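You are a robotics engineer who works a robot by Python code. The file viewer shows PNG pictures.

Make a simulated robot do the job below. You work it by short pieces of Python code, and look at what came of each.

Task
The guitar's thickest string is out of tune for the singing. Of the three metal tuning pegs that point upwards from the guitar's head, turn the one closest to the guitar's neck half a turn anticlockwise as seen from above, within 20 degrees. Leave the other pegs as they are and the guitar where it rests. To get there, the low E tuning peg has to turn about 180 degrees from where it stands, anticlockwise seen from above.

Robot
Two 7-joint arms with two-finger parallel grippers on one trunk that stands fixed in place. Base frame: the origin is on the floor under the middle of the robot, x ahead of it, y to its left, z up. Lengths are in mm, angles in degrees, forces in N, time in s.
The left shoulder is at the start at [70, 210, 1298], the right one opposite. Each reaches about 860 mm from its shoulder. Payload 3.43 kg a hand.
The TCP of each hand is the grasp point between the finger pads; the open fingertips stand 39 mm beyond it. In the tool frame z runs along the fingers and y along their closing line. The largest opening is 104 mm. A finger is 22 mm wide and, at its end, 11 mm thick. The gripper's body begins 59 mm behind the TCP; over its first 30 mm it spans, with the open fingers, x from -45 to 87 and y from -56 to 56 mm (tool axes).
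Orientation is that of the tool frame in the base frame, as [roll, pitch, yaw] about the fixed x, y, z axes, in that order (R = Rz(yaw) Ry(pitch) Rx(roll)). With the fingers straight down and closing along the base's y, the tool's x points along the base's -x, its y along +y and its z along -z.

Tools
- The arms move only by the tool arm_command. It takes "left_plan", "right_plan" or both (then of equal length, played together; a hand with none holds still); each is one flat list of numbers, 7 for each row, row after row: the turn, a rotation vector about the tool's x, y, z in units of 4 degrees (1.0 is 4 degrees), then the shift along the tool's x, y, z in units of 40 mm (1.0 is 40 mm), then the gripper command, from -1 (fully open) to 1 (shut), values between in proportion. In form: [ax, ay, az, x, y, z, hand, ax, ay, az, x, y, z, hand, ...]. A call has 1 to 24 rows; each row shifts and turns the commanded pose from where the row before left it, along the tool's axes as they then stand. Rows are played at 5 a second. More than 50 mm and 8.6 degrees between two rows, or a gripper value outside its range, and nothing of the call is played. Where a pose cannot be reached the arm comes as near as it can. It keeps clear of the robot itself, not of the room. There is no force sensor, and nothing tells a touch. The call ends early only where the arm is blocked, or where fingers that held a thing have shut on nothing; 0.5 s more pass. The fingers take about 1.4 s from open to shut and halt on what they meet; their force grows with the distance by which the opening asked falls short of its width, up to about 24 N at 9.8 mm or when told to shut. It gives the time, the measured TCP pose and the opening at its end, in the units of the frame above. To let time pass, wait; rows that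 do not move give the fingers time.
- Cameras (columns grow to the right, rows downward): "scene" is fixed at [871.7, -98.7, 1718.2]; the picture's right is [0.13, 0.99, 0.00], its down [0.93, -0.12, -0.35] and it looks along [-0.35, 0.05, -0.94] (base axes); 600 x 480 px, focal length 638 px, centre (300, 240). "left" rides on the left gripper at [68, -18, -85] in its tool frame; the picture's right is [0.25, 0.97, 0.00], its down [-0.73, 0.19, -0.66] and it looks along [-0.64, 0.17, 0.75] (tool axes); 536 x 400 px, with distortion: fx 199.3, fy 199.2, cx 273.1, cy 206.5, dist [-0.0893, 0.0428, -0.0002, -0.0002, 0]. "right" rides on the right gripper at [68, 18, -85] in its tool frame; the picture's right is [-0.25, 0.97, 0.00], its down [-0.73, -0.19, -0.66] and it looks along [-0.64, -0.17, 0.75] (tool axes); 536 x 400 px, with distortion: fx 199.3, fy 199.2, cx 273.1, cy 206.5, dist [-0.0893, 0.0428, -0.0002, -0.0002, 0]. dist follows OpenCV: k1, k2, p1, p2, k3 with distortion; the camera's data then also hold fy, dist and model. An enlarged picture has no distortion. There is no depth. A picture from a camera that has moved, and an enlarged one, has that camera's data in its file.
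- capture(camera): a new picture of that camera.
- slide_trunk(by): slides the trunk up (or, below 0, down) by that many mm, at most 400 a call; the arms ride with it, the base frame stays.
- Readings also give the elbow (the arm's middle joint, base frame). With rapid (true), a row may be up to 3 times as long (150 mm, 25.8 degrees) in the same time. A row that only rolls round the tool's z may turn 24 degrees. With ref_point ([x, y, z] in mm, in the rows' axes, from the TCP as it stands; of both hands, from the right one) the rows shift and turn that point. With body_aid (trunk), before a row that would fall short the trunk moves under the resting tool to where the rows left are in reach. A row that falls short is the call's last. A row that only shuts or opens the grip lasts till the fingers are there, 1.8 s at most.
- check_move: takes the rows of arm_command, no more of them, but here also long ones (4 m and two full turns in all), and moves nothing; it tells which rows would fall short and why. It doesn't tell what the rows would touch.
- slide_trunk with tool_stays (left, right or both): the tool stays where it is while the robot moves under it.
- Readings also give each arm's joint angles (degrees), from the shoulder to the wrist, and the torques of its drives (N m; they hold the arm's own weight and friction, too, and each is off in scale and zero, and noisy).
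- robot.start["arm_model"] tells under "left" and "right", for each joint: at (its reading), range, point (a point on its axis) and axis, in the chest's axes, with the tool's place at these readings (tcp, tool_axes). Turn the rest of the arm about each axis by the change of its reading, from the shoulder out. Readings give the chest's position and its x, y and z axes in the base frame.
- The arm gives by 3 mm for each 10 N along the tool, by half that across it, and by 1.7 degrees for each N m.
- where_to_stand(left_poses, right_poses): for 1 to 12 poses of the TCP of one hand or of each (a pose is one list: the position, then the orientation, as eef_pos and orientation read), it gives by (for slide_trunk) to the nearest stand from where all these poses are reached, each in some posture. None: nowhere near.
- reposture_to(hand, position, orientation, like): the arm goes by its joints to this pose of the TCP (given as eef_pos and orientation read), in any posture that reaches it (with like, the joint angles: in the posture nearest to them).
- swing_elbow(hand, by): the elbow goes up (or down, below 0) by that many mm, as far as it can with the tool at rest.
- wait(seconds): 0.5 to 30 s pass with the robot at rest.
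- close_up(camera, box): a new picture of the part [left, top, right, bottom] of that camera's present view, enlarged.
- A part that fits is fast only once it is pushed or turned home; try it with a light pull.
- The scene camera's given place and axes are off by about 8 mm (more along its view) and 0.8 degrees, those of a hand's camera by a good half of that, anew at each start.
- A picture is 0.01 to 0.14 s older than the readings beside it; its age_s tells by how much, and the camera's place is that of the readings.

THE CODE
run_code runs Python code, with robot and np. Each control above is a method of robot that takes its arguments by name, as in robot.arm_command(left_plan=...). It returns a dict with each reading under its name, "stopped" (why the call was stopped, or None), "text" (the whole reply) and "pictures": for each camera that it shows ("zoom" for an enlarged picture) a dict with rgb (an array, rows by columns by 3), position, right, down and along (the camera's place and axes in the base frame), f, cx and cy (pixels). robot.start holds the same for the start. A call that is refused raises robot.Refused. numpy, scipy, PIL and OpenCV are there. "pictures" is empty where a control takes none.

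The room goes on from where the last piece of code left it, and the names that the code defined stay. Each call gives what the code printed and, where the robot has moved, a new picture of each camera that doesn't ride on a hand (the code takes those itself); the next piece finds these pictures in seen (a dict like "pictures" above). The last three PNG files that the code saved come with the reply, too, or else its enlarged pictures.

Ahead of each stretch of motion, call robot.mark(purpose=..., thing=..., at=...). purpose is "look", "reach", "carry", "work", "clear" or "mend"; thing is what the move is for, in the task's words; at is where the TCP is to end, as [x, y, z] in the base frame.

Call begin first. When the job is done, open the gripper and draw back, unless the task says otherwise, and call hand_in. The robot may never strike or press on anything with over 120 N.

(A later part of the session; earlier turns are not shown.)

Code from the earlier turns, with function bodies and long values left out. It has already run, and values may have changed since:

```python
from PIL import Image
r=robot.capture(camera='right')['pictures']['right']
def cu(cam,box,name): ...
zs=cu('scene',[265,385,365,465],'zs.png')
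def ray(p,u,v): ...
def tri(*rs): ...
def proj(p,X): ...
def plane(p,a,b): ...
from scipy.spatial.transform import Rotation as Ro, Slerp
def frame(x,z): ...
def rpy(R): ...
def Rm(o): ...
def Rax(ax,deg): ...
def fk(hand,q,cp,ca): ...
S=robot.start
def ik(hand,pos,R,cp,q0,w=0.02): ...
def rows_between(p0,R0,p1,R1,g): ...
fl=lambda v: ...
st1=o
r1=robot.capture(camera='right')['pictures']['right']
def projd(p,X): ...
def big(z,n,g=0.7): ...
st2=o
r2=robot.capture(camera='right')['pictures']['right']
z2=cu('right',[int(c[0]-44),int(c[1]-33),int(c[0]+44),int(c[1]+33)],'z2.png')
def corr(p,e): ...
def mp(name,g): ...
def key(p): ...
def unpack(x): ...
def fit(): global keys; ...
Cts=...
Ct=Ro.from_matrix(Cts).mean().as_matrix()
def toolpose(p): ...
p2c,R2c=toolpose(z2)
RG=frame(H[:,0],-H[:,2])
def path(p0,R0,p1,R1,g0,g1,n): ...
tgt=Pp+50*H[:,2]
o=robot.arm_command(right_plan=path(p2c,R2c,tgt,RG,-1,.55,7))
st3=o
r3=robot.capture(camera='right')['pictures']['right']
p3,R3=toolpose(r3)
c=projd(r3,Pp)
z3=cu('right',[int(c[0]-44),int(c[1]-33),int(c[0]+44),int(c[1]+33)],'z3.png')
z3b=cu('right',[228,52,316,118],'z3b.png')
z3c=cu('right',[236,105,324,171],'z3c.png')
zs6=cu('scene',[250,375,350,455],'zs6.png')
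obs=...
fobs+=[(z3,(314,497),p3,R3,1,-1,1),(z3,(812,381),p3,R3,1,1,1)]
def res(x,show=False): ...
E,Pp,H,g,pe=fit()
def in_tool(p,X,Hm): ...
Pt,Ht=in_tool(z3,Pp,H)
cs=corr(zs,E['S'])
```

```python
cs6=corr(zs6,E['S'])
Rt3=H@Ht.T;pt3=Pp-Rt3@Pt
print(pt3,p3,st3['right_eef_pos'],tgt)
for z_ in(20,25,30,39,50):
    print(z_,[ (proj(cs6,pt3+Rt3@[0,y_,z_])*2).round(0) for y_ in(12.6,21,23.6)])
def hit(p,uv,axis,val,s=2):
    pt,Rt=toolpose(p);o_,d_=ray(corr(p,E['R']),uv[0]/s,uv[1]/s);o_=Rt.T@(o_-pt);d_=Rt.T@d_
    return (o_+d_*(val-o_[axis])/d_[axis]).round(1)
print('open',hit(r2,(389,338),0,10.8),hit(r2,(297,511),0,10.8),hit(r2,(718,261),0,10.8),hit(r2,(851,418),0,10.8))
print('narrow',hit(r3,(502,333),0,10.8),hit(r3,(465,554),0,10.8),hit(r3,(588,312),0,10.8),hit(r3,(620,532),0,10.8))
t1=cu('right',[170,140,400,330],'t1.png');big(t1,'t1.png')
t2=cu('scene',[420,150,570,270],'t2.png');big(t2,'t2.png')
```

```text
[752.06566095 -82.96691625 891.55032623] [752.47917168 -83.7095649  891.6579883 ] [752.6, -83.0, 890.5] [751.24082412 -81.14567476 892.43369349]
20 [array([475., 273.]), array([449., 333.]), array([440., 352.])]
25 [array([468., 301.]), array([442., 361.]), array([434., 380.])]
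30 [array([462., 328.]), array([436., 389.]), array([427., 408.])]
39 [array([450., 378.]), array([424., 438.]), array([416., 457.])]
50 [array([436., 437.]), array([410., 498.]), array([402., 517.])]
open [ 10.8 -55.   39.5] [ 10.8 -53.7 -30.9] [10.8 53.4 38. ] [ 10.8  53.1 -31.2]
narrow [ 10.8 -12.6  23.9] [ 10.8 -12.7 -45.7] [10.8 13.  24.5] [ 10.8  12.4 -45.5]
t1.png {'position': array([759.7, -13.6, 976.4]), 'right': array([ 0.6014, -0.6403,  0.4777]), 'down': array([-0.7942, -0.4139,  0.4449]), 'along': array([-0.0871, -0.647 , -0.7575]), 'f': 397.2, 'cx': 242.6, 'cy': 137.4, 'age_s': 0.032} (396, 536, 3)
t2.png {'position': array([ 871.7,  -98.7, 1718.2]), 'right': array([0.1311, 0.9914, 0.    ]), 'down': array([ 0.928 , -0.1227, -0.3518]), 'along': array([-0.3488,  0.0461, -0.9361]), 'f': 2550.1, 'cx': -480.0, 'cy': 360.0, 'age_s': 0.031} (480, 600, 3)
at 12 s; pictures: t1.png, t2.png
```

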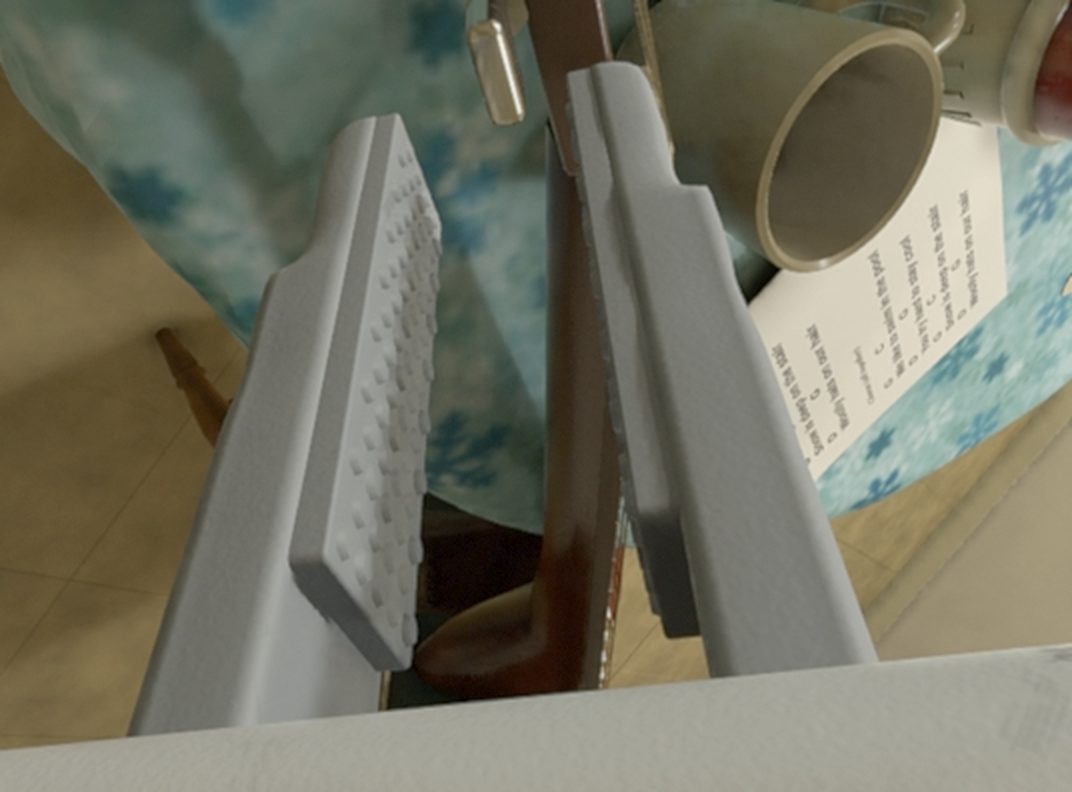

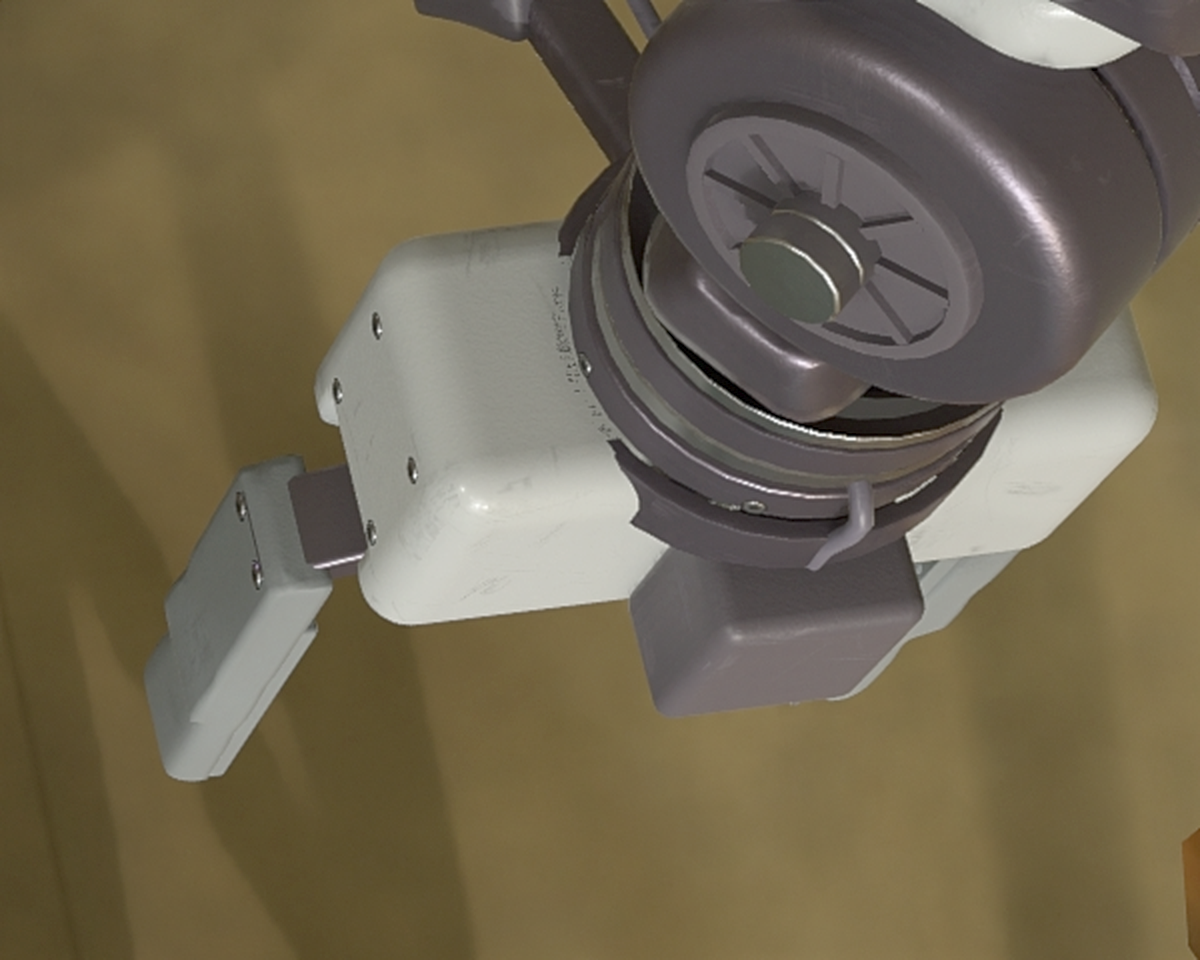

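```python
I=np.eye(3)
d=np.array([-0.6,-0.1,42.5])
robot.mark(purpose='reach',thing='low E tuning peg',at=fl(p3+R3@d))
o=robot.arm_command(right_plan=path(np.zeros(3),I,d,I,.55,.55,6));print(o['text']);st4=o
z4=cu('right',[236,145,324,211],'z4.png');big(z4,'z4.png')
z4b=cu('right',[226,78,314,144],'z4b.png');big(z4b,'z4b.png')
zs7=cu('scene',[250,375,350,455],'zs7.png');big(zs7,'zs7.png')
p4,R4=toolpose(z4);print(p4,R3.T@(p4-p3))
```

```text
t: 13.5
left_eef_pos: [581.9, 207.1, 903.1]
left_orientation: [-180.0, -0.1, 180.0]
left_opening: 103.9
left_joint angles: [108.3, 25.9, -108.3, 77.9, -83.5, 18.0, 140.4]
left_joint torques: [22.83, 0.84, 5.89, -2.99, 0.02, 0.01, 0.0]
left_elbow: [387.0, 337.9, 1193.3]
right_eef_pos: [773.5, -92.4, 854.3]
right_orientation: [149.8, -2.0, 61.1]
right_opening: 22.8
right_joint angles: [66.1, -5.6, -26.6, 42.9, -6.4, -84.8, 146.7]
right_joint torques: [26.18, -1.93, 1.07, 6.66, 0.57, 0.47, -0.02]
right_elbow: [402.0, -160.6, 977.6]
right joints allow a turn about the tool's z of: [80.0, -360.0]
trunk travel left (down, up): [-592.0, 348.0]
chest position: [6.1, 0.8, 1096.4]
chest axes: [[1.0, 0.0, -0.0053], [0.0, 1.0, -0.0008], [0.0053, 0.0008, 1.0]]
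z4.png {'position': array([779.4, -22. , 938.6]), 'right': array([ 0.6004, -0.6419,  0.4769]), 'down': array([-0.7947, -0.4125,  0.4454]), 'along': array([-0.0892, -0.6464, -0.7578]), 'f': 1179.0, 'cx': 226.3, 'cy': 368.7, 'age_s': 0.045} (396, 536, 3)
z4b.png {'position': array([779.4, -22. , 938.6]), 'right': array([ 0.6004, -0.6419,  0.4769]), 'down': array([-0.7947, -0.4125,  0.4454]), 'along': array([-0.0892, -0.6464, -0.7578]), 'f': 1125.4, 'cx': 285.8, 'cy': 751.3, 'age_s': 0.045} (396, 536, 3)
zs7.png {'position': array([ 871.7,  -98.7, 1718.2]), 'right': array([0.1311, 0.9914, 0.    ]), 'down': array([ 0.928 , -0.1227, -0.3518]), 'along': array([-0.3488,  0.0461, -0.9361]), 'f': 3825.2, 'cx': 300.0, 'cy': -810.0, 'age_s': 0.044} (480, 600, 3)
[771.95351762 -92.04725214 853.82599238] [ 0.73184266 -0.86447717 43.34448268]
at 14 s; pictures: scene, z4.png, z4b.png, zs7.png
```

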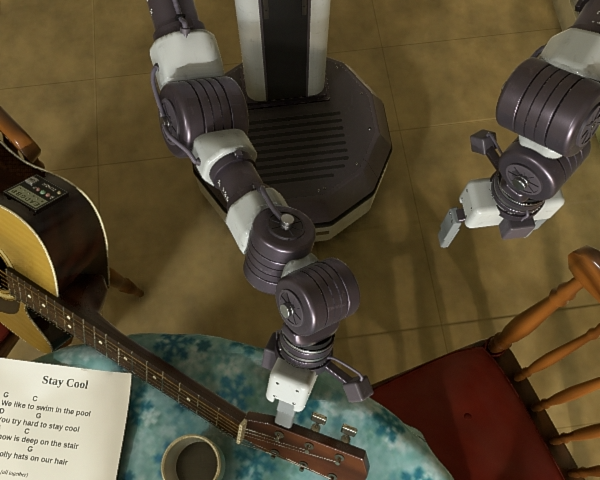

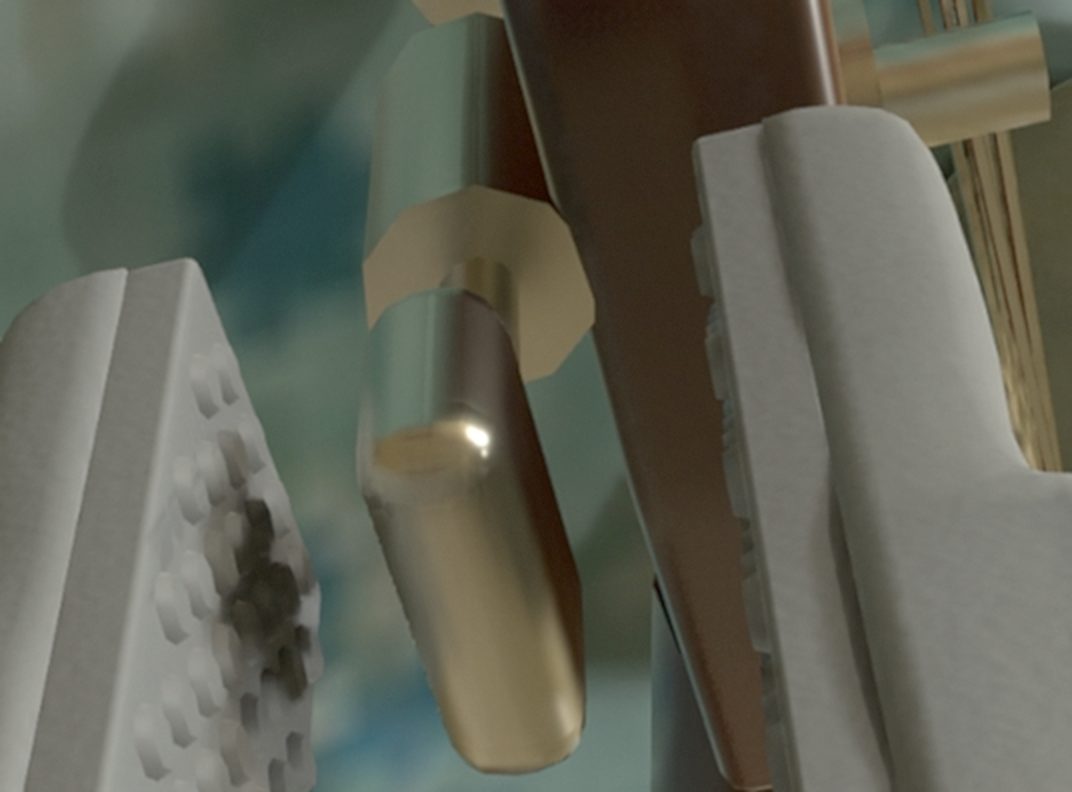

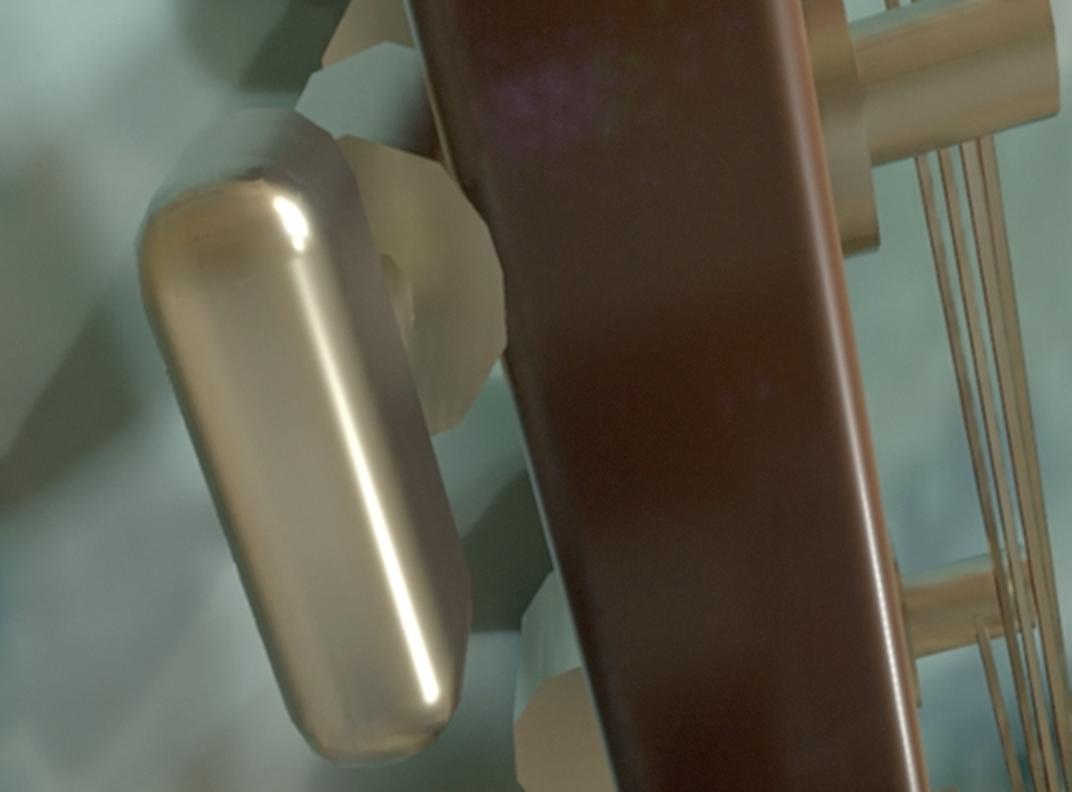

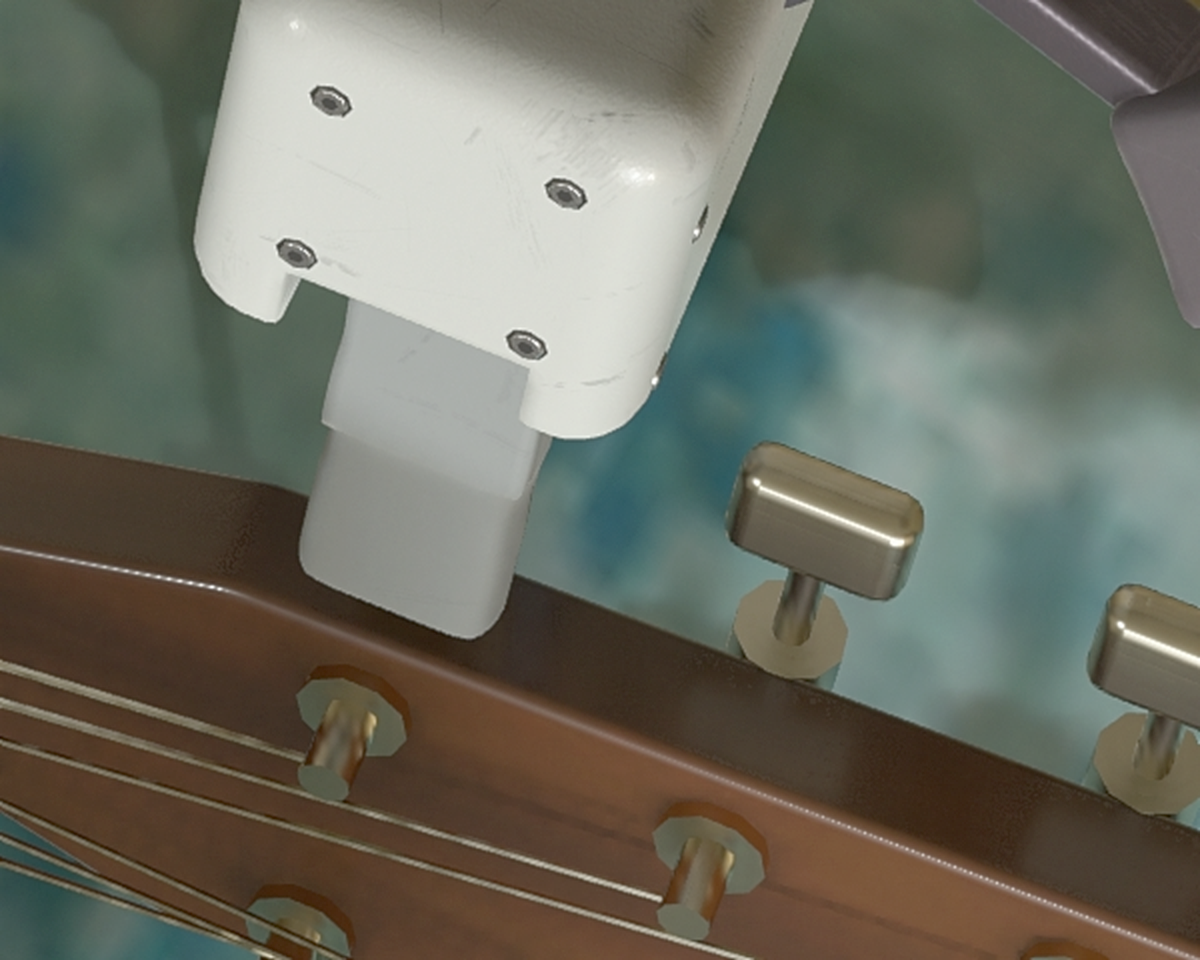

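```python
obs+=[('R',z4,'t1',(474,621),2),('R',z4,'h1',(479,287),2),('R',z4,'p1',(1045,66),2),('R',z4b,'t2',(299,494),2),('R',z4b,'p2',(1053,45),2)]
fobs+=[(z4,(191,256),p4,R4,1,-1,1),(z4,(695,139),p4,R4,1,1,1)]
E,Pp,H,g,pe=fit()
Pt,Ht=in_tool(z4,Pp,H);print(Pt,Ht.round(4))
print(hit(z4,(191,256),0,10.8),hit(z4,(695,139),0,10.8),hit(z4,(474,621),2,Pt[2]),hit(z4,(479,287),2,Pt[2]+g[1]), hit(z4,(432,290),0,10.3))
print(robot.check_move(right_plan=[0,0,-15/4,0,0,0,1]*13)['text'])
```

```text
S t1 [-0.2  0.5]; S t2 [-0.1 -1.3]; S t3 [ 0.1 -2.6]; S h1 [ 0.1 -0.8]; S h2 [-1.3  1. ]; S h3 [-3.1  2.8]; S p1 [ 1.5 -1. ]; S p2 [1.1 0.3]; S p3 [-0.3  1.7]; S q1 [1.8 0.4]; S c1 [-0.3 -0.5]; S c2 [-0.5 -0.4]; L t1 [ 0.7 -0.5]; L h1 [0.2 0.5]; L p1 [ 0.1 -0.1]; L c1 [-0.2 -1.3]; L c2 [-0.6  1.6]; R t1 [-1.  -0.4]; R t2 [-0.2  0.6]; R h1 [-1.5 -1. ]; R h2 [ 0.4 -0. ]; R p1 [ 1.2 -0.6]; R p2 [-0.1 -0.3]; R q1 [0.5 0.5]; R q2 [0.5 1.6]; R t1 [-0.4 -0.1]; R t2 [0.3 1. ]; R h1 [-0.3  0.2]; R p1 [ 0.9 -0. ]; R p2 [-0.4 -0.8]; R h2 [ 1.7 -0.2]; R c1 [-0.1  0.4]; R c2 [-1.  -0.5]; R0 p1 [-0.5  1.3]; R0 c1 [ 1.3 -0.8]; R0 c2 [-0.3 -0.1]; R t1 [0.1 0.7]; R h1 [-1.  -0.1]; R p1 [0.3 0.9]; R t2 [0. 0.]; R p2 [-0.4 -0.6]; R c1 [ 1.1 -1.8]; R t1 [ 0.8 -1.9]; R h1 [-0.6  2.9]; R p1 [0.1 2.1]; R t2 [0.6 0.3]; R p2 [-1.5 -4.3]; f [0.  3.2]; f [-0.5 -0.2]; f [-0.5  1. ]; f [0.6 0.6]; f [ 0.1 -0.8]; f [ 0.4 -1.1]; f [ 0.2 -0.2]; f [-0.4 -0.5]; fg [10.71748431 53.19618277 12.5901289  39.1407275  24.70844341]

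{'S': array([ 0.27, -2.09,  8.09, -0.08,  0.58,  0.64]), 'L': array([ 3.57, -1.89, -0.61,  0.2 , -0.04,  0.02]), 'R': array([-1.82, -1.81,  7.6 , -0.47, -0.03, -0.12])}
P [774.5 -93.3 848.5] [0.75 0.82 1.52 0.22 0.31 0.18] rot [ 0.35  1.16 -0.04]
[[ 0.483 -0.746 -0.458]
 [ 0.875  0.429  0.223]
 [ 0.03  -0.509  0.86 ]]
[ 41.9  28.3 -32.3 -38.4 -82.7 -51.9  -5.6 -41.2 -51.1 -20.  -39.5]
[[-0.02 -0.    0.1  -0.05  0.02  0.05]
 [ 0.67  0.07  0.29  0.03  0.    0.04]
 [ 0.16  0.11 -0.08 -0.01  0.02  0.04]
 [-1.11  0.27 -0.4   0.06  0.02 -0.07]
 [ 0.75 -0.44  0.24 -0.03 -0.02 -0.11]]
[-0.0724342  -0.96984427  5.59133984] [[ 1.0001 -0.0036  0.0042]
 [-0.0036 -0.9999 -0.0088]
 [ 0.0043  0.0089 -1.    ]]
[ 10.8 -12.6  24.5] [10.8 12.6 24.4] [-0.3 -1.1  5.6] [ 0.1 -0.6 33.9] [10.3 -0.4 17. ]
every row is in reach
at 14 s; pictures: scene
```

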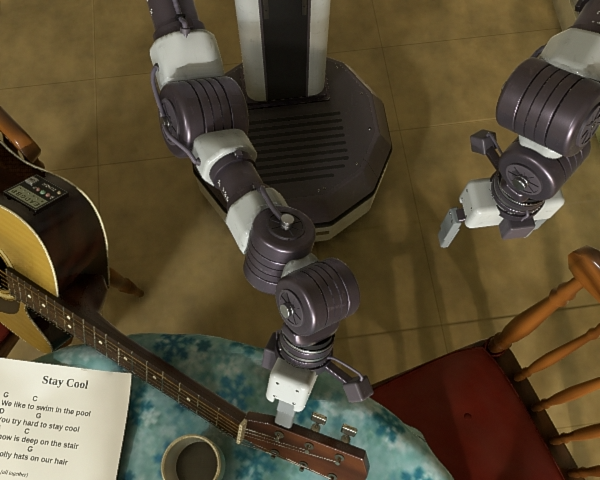

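```python
robot.mark(purpose='reach',thing='low E tuning peg',at=fl(p4+R4@[-0.3,-0.8,0]))
o=robot.arm_command(right_plan=[0,0,0,-0.3/40,-0.8/40,0,.7, 0,0,0,0,0,0,1]);print(o['text']);st5=o
z5=cu('right',[236,145,324,211],'z5.png');big(z5,'z5.png')
zs8=cu('scene',[250,375,350,455],'zs8.png');big(zs8,'zs8.png')
```

```text
t: 15.3
left_eef_pos: [581.8, 206.7, 902.2]
left_orientation: [-180.0, -0.1, 180.0]
left_opening: 103.9
left_joint angles: [108.3, 25.9, -108.3, 77.9, -83.5, 18.0, 140.4]
left_joint torques: [22.48, 1.52, 6.67, -2.44, -0.07, -0.02, 0.15]
left_elbow: [387.0, 337.9, 1193.3]
right_eef_pos: [771.6, -91.9, 852.0]
right_orientation: [149.5, -1.9, 61.1]
right_opening: 7.2
right_joint angles: [65.7, -5.5, -27.1, 43.8, -6.2, -85.1, 146.9]
right_joint torques: [26.34, -3.18, 0.98, 7.57, 0.43, 0.47, 0.04]
right_elbow: [402.1, -161.9, 977.9]
right joints allow a turn about the tool's z of: [80.0, -360.0]
trunk travel left (down, up): [-592.0, 348.0]
chest position: [7.4, 0.5, 1096.5]
chest axes: [[1.0, -0.0002, -0.0058], [0.0002, 1.0, -0.0004], [0.0058, 0.0004, 1.0]]
z5.png {'position': array([778.1, -22.9, 938.3]), 'right': array([ 0.5992, -0.6394,  0.4818]), 'down': array([-0.7959, -0.4105,  0.445 ]), 'along': array([-0.0867, -0.6501, -0.7549]), 'f': 1179.0, 'cx': 226.3, 'cy': 368.7, 'age_s': 0.041} (396, 536, 3)
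zs8.png {'position': array([ 871.7,  -98.7, 1718.2]), 'right': array([0.1311, 0.9914, 0.    ]), 'down': array([ 0.928 , -0.1227, -0.3518]), 'along': array([-0.3488,  0.0461, -0.9361]), 'f': 3825.2, 'cx': 300.0, 'cy': -810.0, 'age_s': 0.04} (480, 600, 3)
at 15 s; pictures: scene, z5.png, zs8.png
```

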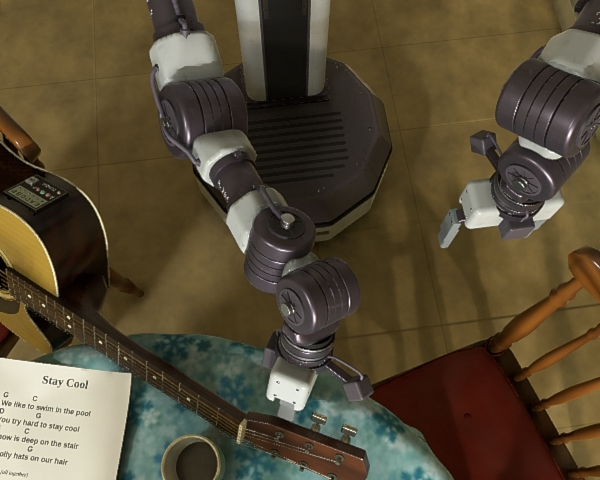

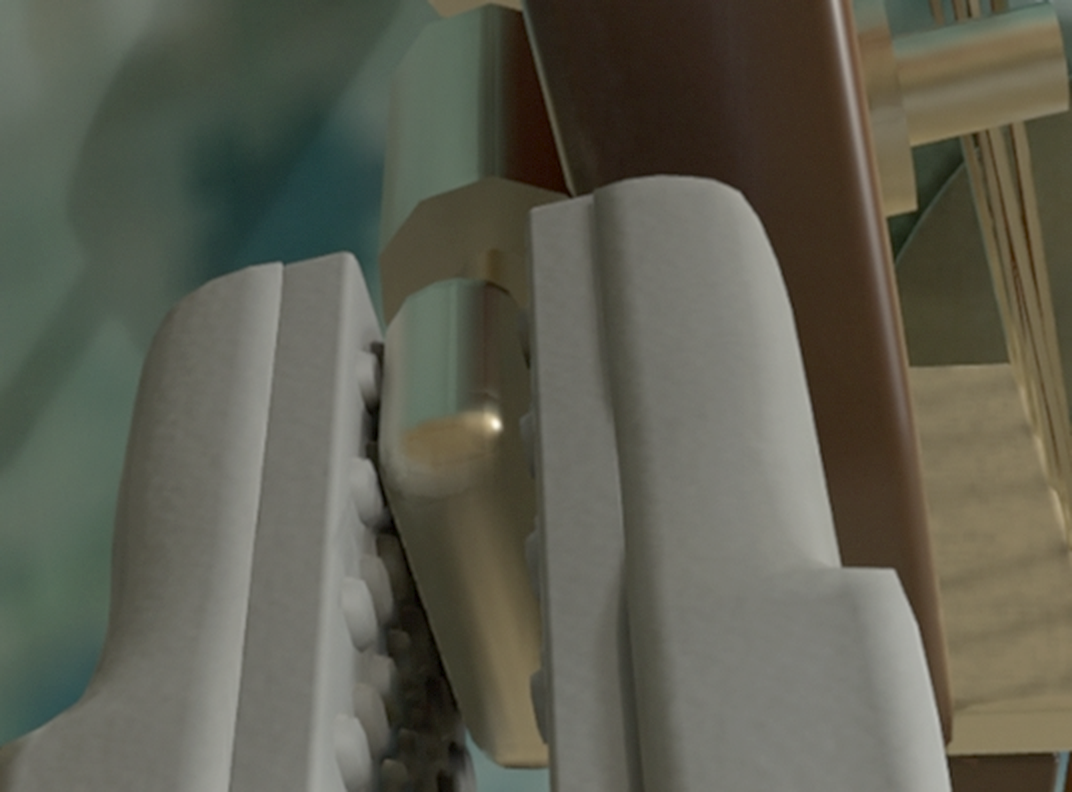

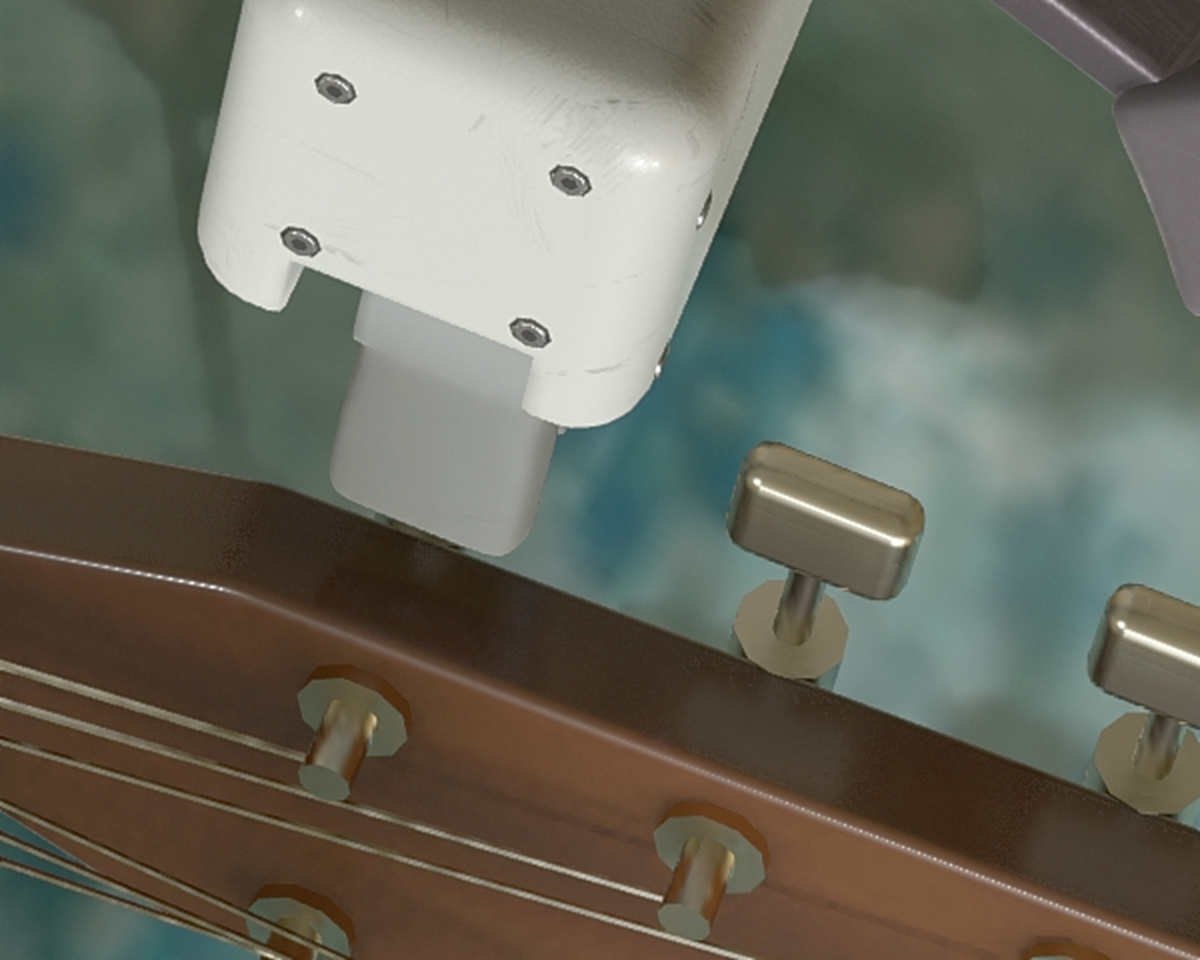

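```python
robot.mark(purpose='work',thing='low E tuning peg',at=fl(st5['right_eef_pos']))
prof=[4,9,12,13,14,13,12,9,4];print(sum(prof))
turn=fl(sum([[0,0,-a_/4,0,0,0,1] for a_ in prof],[]))
o=robot.arm_command(right_plan=turn);print(o['text']);st6=o
print('turn about base axes',np.degrees(Ro.from_matrix(Rm(o['right_orientation'])@Rm(st5['right_orientation']).T).as_rotvec()))
z6=cu('right',[215,125,347,224],'z6.png');big(z6,'z6.png')
zs9=cu('scene',[250,375,350,455],'zs9.png');big(zs9,'zs9.png')
```

```text
90
t: 17.6
left_eef_pos: [582.7, 205.6, 902.9]
left_orientation: [-180.0, -0.1, 180.0]
left_opening: 103.9
left_joint angles: [108.3, 25.9, -108.3, 78.0, -83.5, 17.9, 140.5]
left_joint torques: [22.2, 0.93, 6.47, -2.16, -0.1, -0.03, 0.11]
left_elbow: [387.0, 337.9, 1193.3]
right_eef_pos: [771.6, -92.2, 851.5]
right_orientation: [178.1, 30.4, 150.1]
right_opening: 7.2
right_joint angles: [75.2, -3.6, -34.4, 29.8, -42.9, -74.4, 93.4]
right_joint torques: [29.33, -4.27, 2.19, 7.57, 0.98, 0.97, -0.05]
right_elbow: [417.1, -170.8, 1032.0]
right joints allow a turn about the tool's z of: [170.0, -270.0]
trunk travel left (down, up): [-592.0, 348.0]
chest position: [6.6, 0.7, 1097.0]
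chest axes: [[1.0, -0.0001, -0.0052], [0.0001, 1.0, 0.0], [0.0052, 0.0, 1.0]]
turn about base axes [-41.24635125  20.12725702  77.53450827]
z6.png {'position': array([691. , -29.5, 891.8]), 'right': array([0.6548, 0.7398, 0.1548]), 'down': array([ 0.1553, -0.3322,  0.9303]), 'along': array([ 0.7396, -0.5851, -0.3324]), 'f': 778.1, 'cx': 235.7, 'cy': 326.2, 'age_s': 0.036} (396, 536, 3)
zs9.png {'position': array([ 871.7,  -98.7, 1718.2]), 'right': array([0.1311, 0.9914, 0.    ]), 'down': array([ 0.928 , -0.1227, -0.3518]), 'along': array([-0.3488,  0.0461, -0.9361]), 'f': 3825.2, 'cx': 300.0, 'cy': -810.0, 'age_s': 0.035} (480, 600, 3)
at 18 s; pictures: scene, z6.png, zs9.png
```

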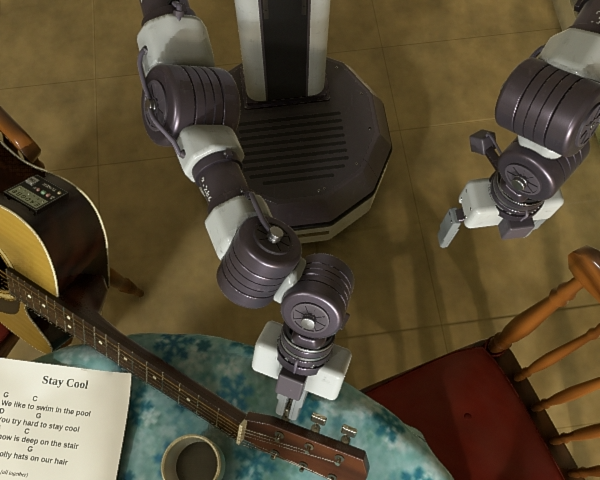

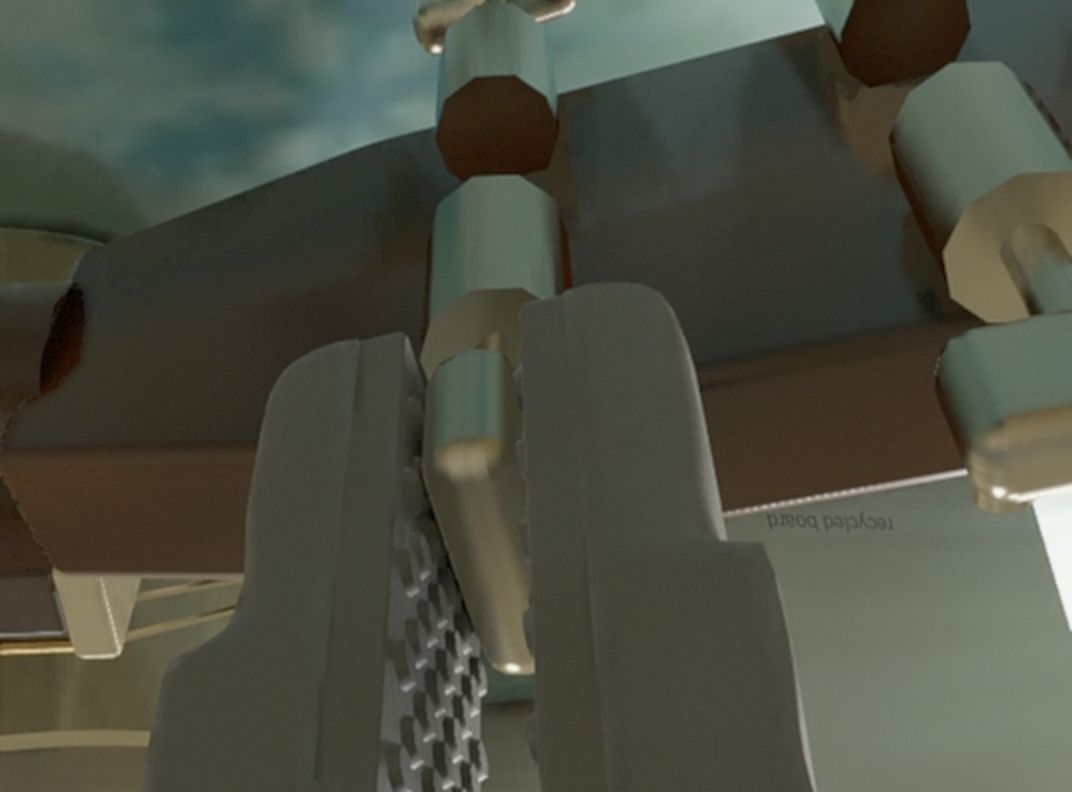

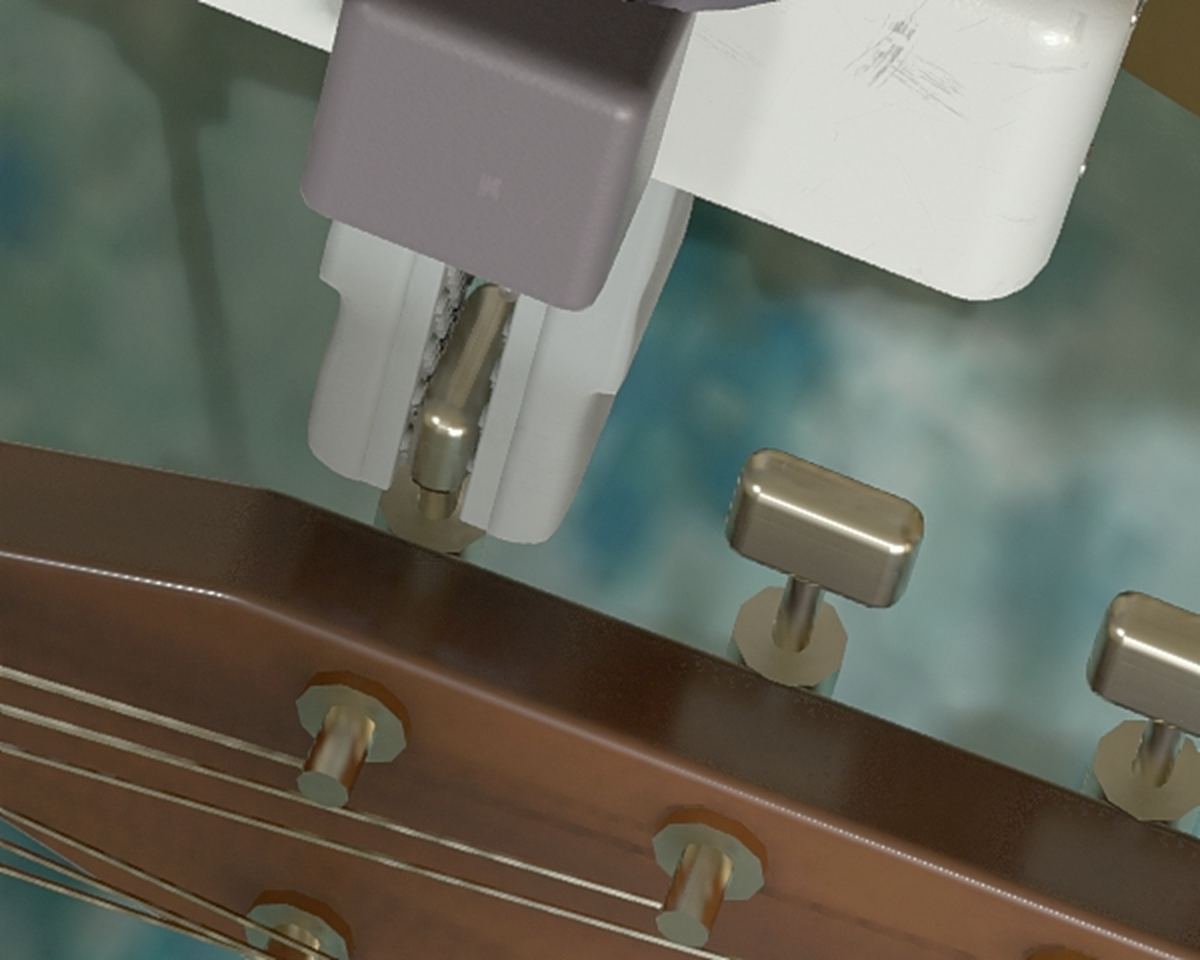

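```python
print(robot.check_move(right_plan=turn)['text'])
robot.mark(purpose='work',thing='low E tuning peg',at=fl(st5['right_eef_pos']))
o=robot.arm_command(right_plan=turn);print(o['text']);st7=o
print('turn about base axes',np.degrees(Ro.from_matrix(Rm(o['right_orientation'])@Rm(st6['right_orientation']).T).as_rotvec()))
z7=cu('right',[215,125,347,224],'z7.png');big(z7,'z7.png')
zs10=cu('scene',[250,375,350,455],'zs10.png');big(zs10,'zs10.png')
```

```text
every row is in reach
t: 19.7
left_eef_pos: [583.0, 205.8, 902.6]
left_orientation: [-180.0, -0.1, 180.0]
left_opening: 103.9
left_joint angles: [108.2, 26.0, -108.3, 78.1, -83.4, 17.8, 140.5]
left_joint torques: [22.5, 0.21, 6.79, -3.01, -0.01, 0.1, -0.01]
left_elbow: [390.0, 340.0, 1193.4]
right_eef_pos: [773.2, -93.0, 853.3]
right_orientation: [-149.5, 1.6, -119.2]
right_opening: 7.2
right_joint angles: [82.6, -6.0, -46.9, 16.5, -51.6, -60.6, 15.6]
right_joint torques: [28.69, -3.53, 2.17, 7.09, 0.68, 0.92, -0.03]
right_elbow: [421.5, -150.7, 1072.8]
right joints allow a turn about the tool's z of: [260.0, -180.0]
trunk travel left (down, up): [-592.0, 348.0]
chest position: [6.3, 1.4, 1097.9]
chest axes: [[1.0, -0.0001, -0.0058], [0.0001, 1.0, -0.0001], [0.0058, 0.0001, 1.0]]
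turn about base axes [-40.97807666  20.19465622  77.30447041]
z7.png {'position': array([ 687.4, -126. ,  915.9]), 'right': array([-0.5996,  0.6363, -0.4854]), 'down': array([0.1962, 0.7048, 0.6817]), 'along': array([ 0.7759,  0.3136, -0.5475]), 'f': 778.1, 'cx': 235.7, 'cy': 326.2, 'age_s': 0.032} (396, 536, 3)
zs10.png {'position': array([ 871.7,  -98.7, 1718.2]), 'right': array([0.1311, 0.9914, 0.    ]), 'down': array([ 0.928 , -0.1227, -0.3518]), 'along': array([-0.3488,  0.0461, -0.9361]), 'f': 3825.2, 'cx': 300.0, 'cy': -810.0, 'age_s': 0.03} (480, 600, 3)
at 20 s; pictures: scene, z7.png, zs10.png
```

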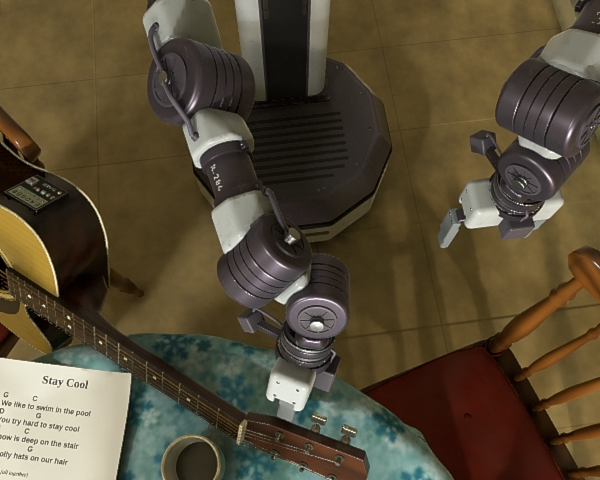

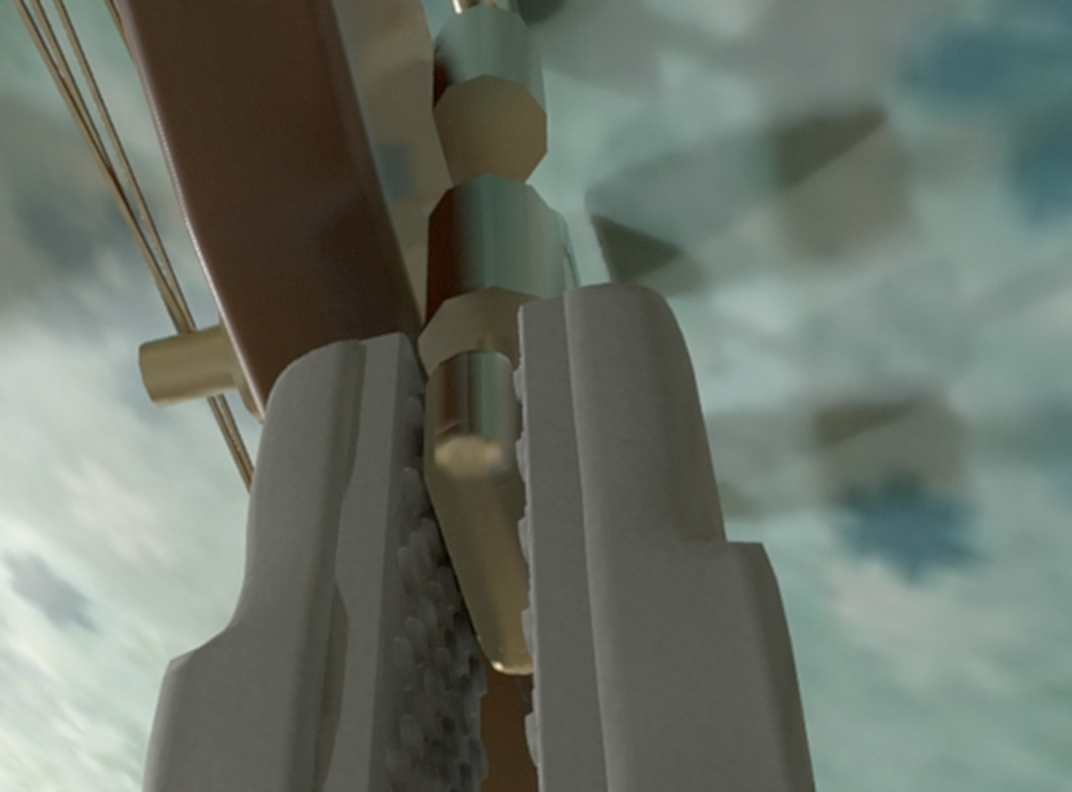

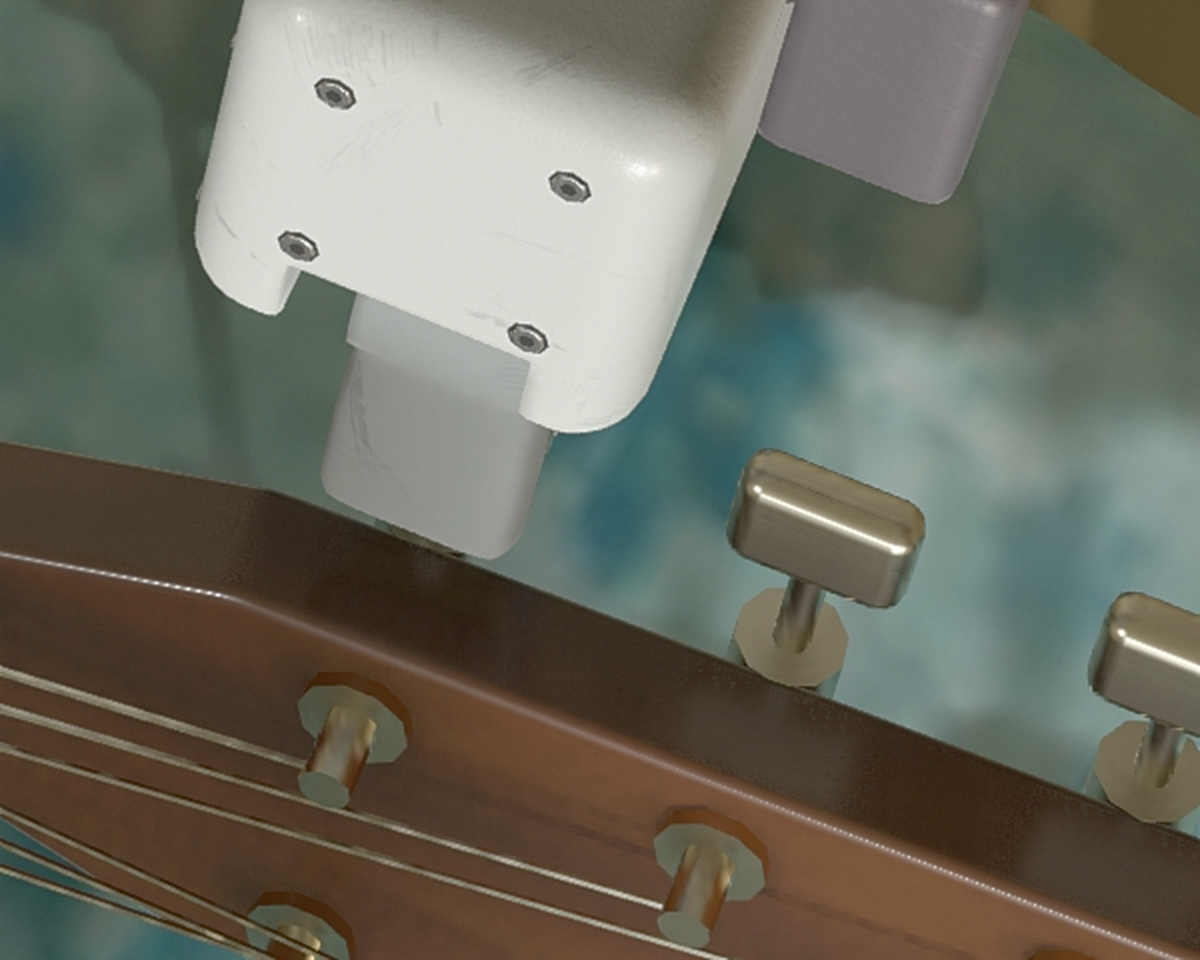

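```python
rows=[0,0,0,0,0,0,.6]
for dz,gp in zip([4,10,16,20,22,22,20,14,8,4],[.6,.6,.6,.3,0,-.3,-.6,-.9,-1,-1]): rows+=[0,0,0,0,0,-dz/40,gp]
rows=fl(rows);ck=robot.check_move(right_plan=rows)['text'];print(ck)
if 'every row' in ck:
    robot.mark(purpose='clear',thing='low E tuning peg',at=fl(np.array(st7['right_eef_pos'])+140*H[:,2]))
    o=robot.arm_command(right_plan=rows);print(o['text'])
    z8=cu('right',[205,70,337,169],'z8.png');big(z8,'z8.png')
    zs11=cu('scene',[265,385,365,465],'zs11.png')
    Image.fromarray(np.hstack([zs['rgb'],zs11['rgb']])).save('zs11.png')
```

```text
every row is in reach
t: 23.7
left_eef_pos: [581.3, 207.9, 903.4]
left_orientation: [-180.0, -0.1, 180.0]
left_opening: 103.9
left_joint angles: [108.2, 26.0, -108.4, 77.9, -83.4, 17.9, 140.3]
left_joint torques: [22.56, 0.73, 5.58, -2.88, -0.04, 0.09, 0.01]
left_elbow: [390.0, 340.0, 1193.4]
right_eef_pos: [707.3, -59.9, 976.3]
right_orientation: [-149.9, 2.0, -118.8]
right_opening: 104.2
right_joint angles: [78.2, -14.3, 6.7, 40.4, -85.7, -116.7, 28.8]
right_joint torques: [24.78, -1.34, -1.02, 6.08, 0.24, -0.28, -0.03]
right_elbow: [416.0, -126.3, 1055.9]
right joints allow a turn about the tool's z of: [270.0, -200.0]
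trunk travel left (down, up): [-592.0, 348.0]
chest position: [5.9, 0.1, 1097.3]
chest axes: [[1.0, 0.0, -0.0052], [0.0, 1.0, -0.001], [0.0052, 0.001, 1.0]]
z8.png {'position': array([ 622. ,  -95.3, 1037.2]), 'right': array([-0.6028,  0.6394, -0.4773]), 'down': array([0.1949, 0.6981, 0.689 ]), 'along': array([ 0.7738,  0.3223, -0.5455]), 'f': 755.1, 'cx': 276.1, 'cy': 538.1, 'age_s': 0.033} (396, 536, 3)
zs11.png {'position': array([ 871.7,  -98.7, 1718.2]), 'right': array([0.1311, 0.9914, 0.    ]), 'down': array([ 0.928 , -0.1227, -0.3518]), 'along': array([-0.3488,  0.0461, -0.9361]), 'f': 3825.2, 'cx': 210.0, 'cy': -870.0, 'age_s': 0.032} (480, 600, 3)
at 24 s; pictures: scene, z8.png, zs11.png
```

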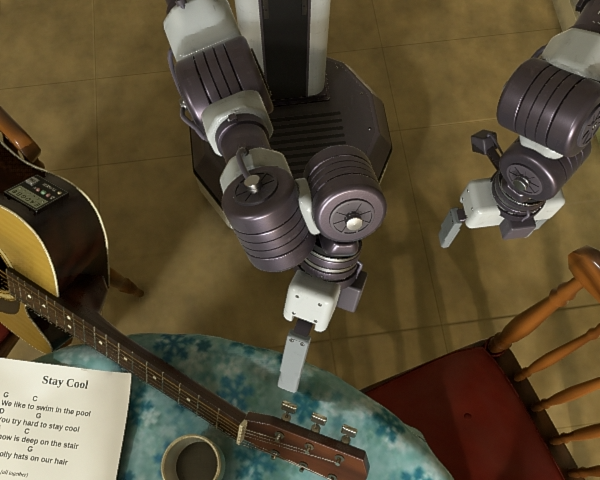

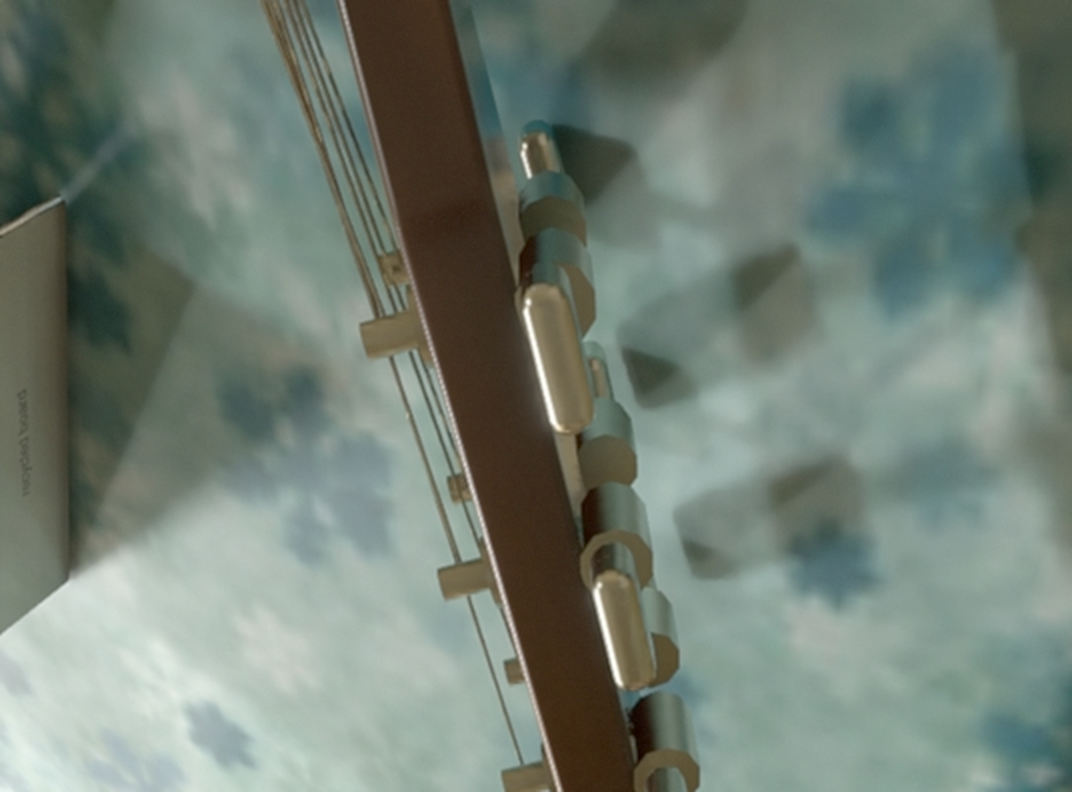

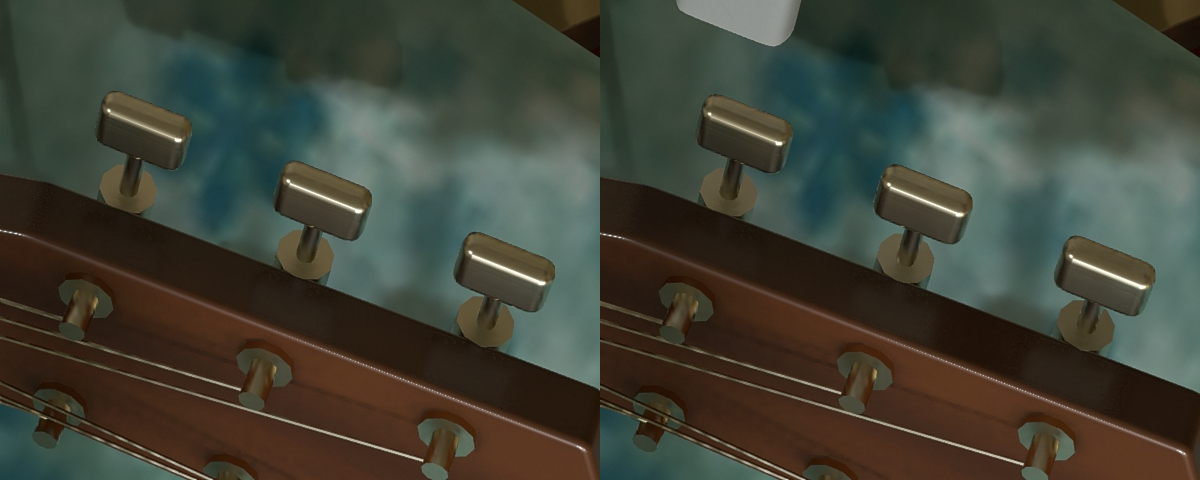

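Request:
hand_in()

```text
Handed in.
```

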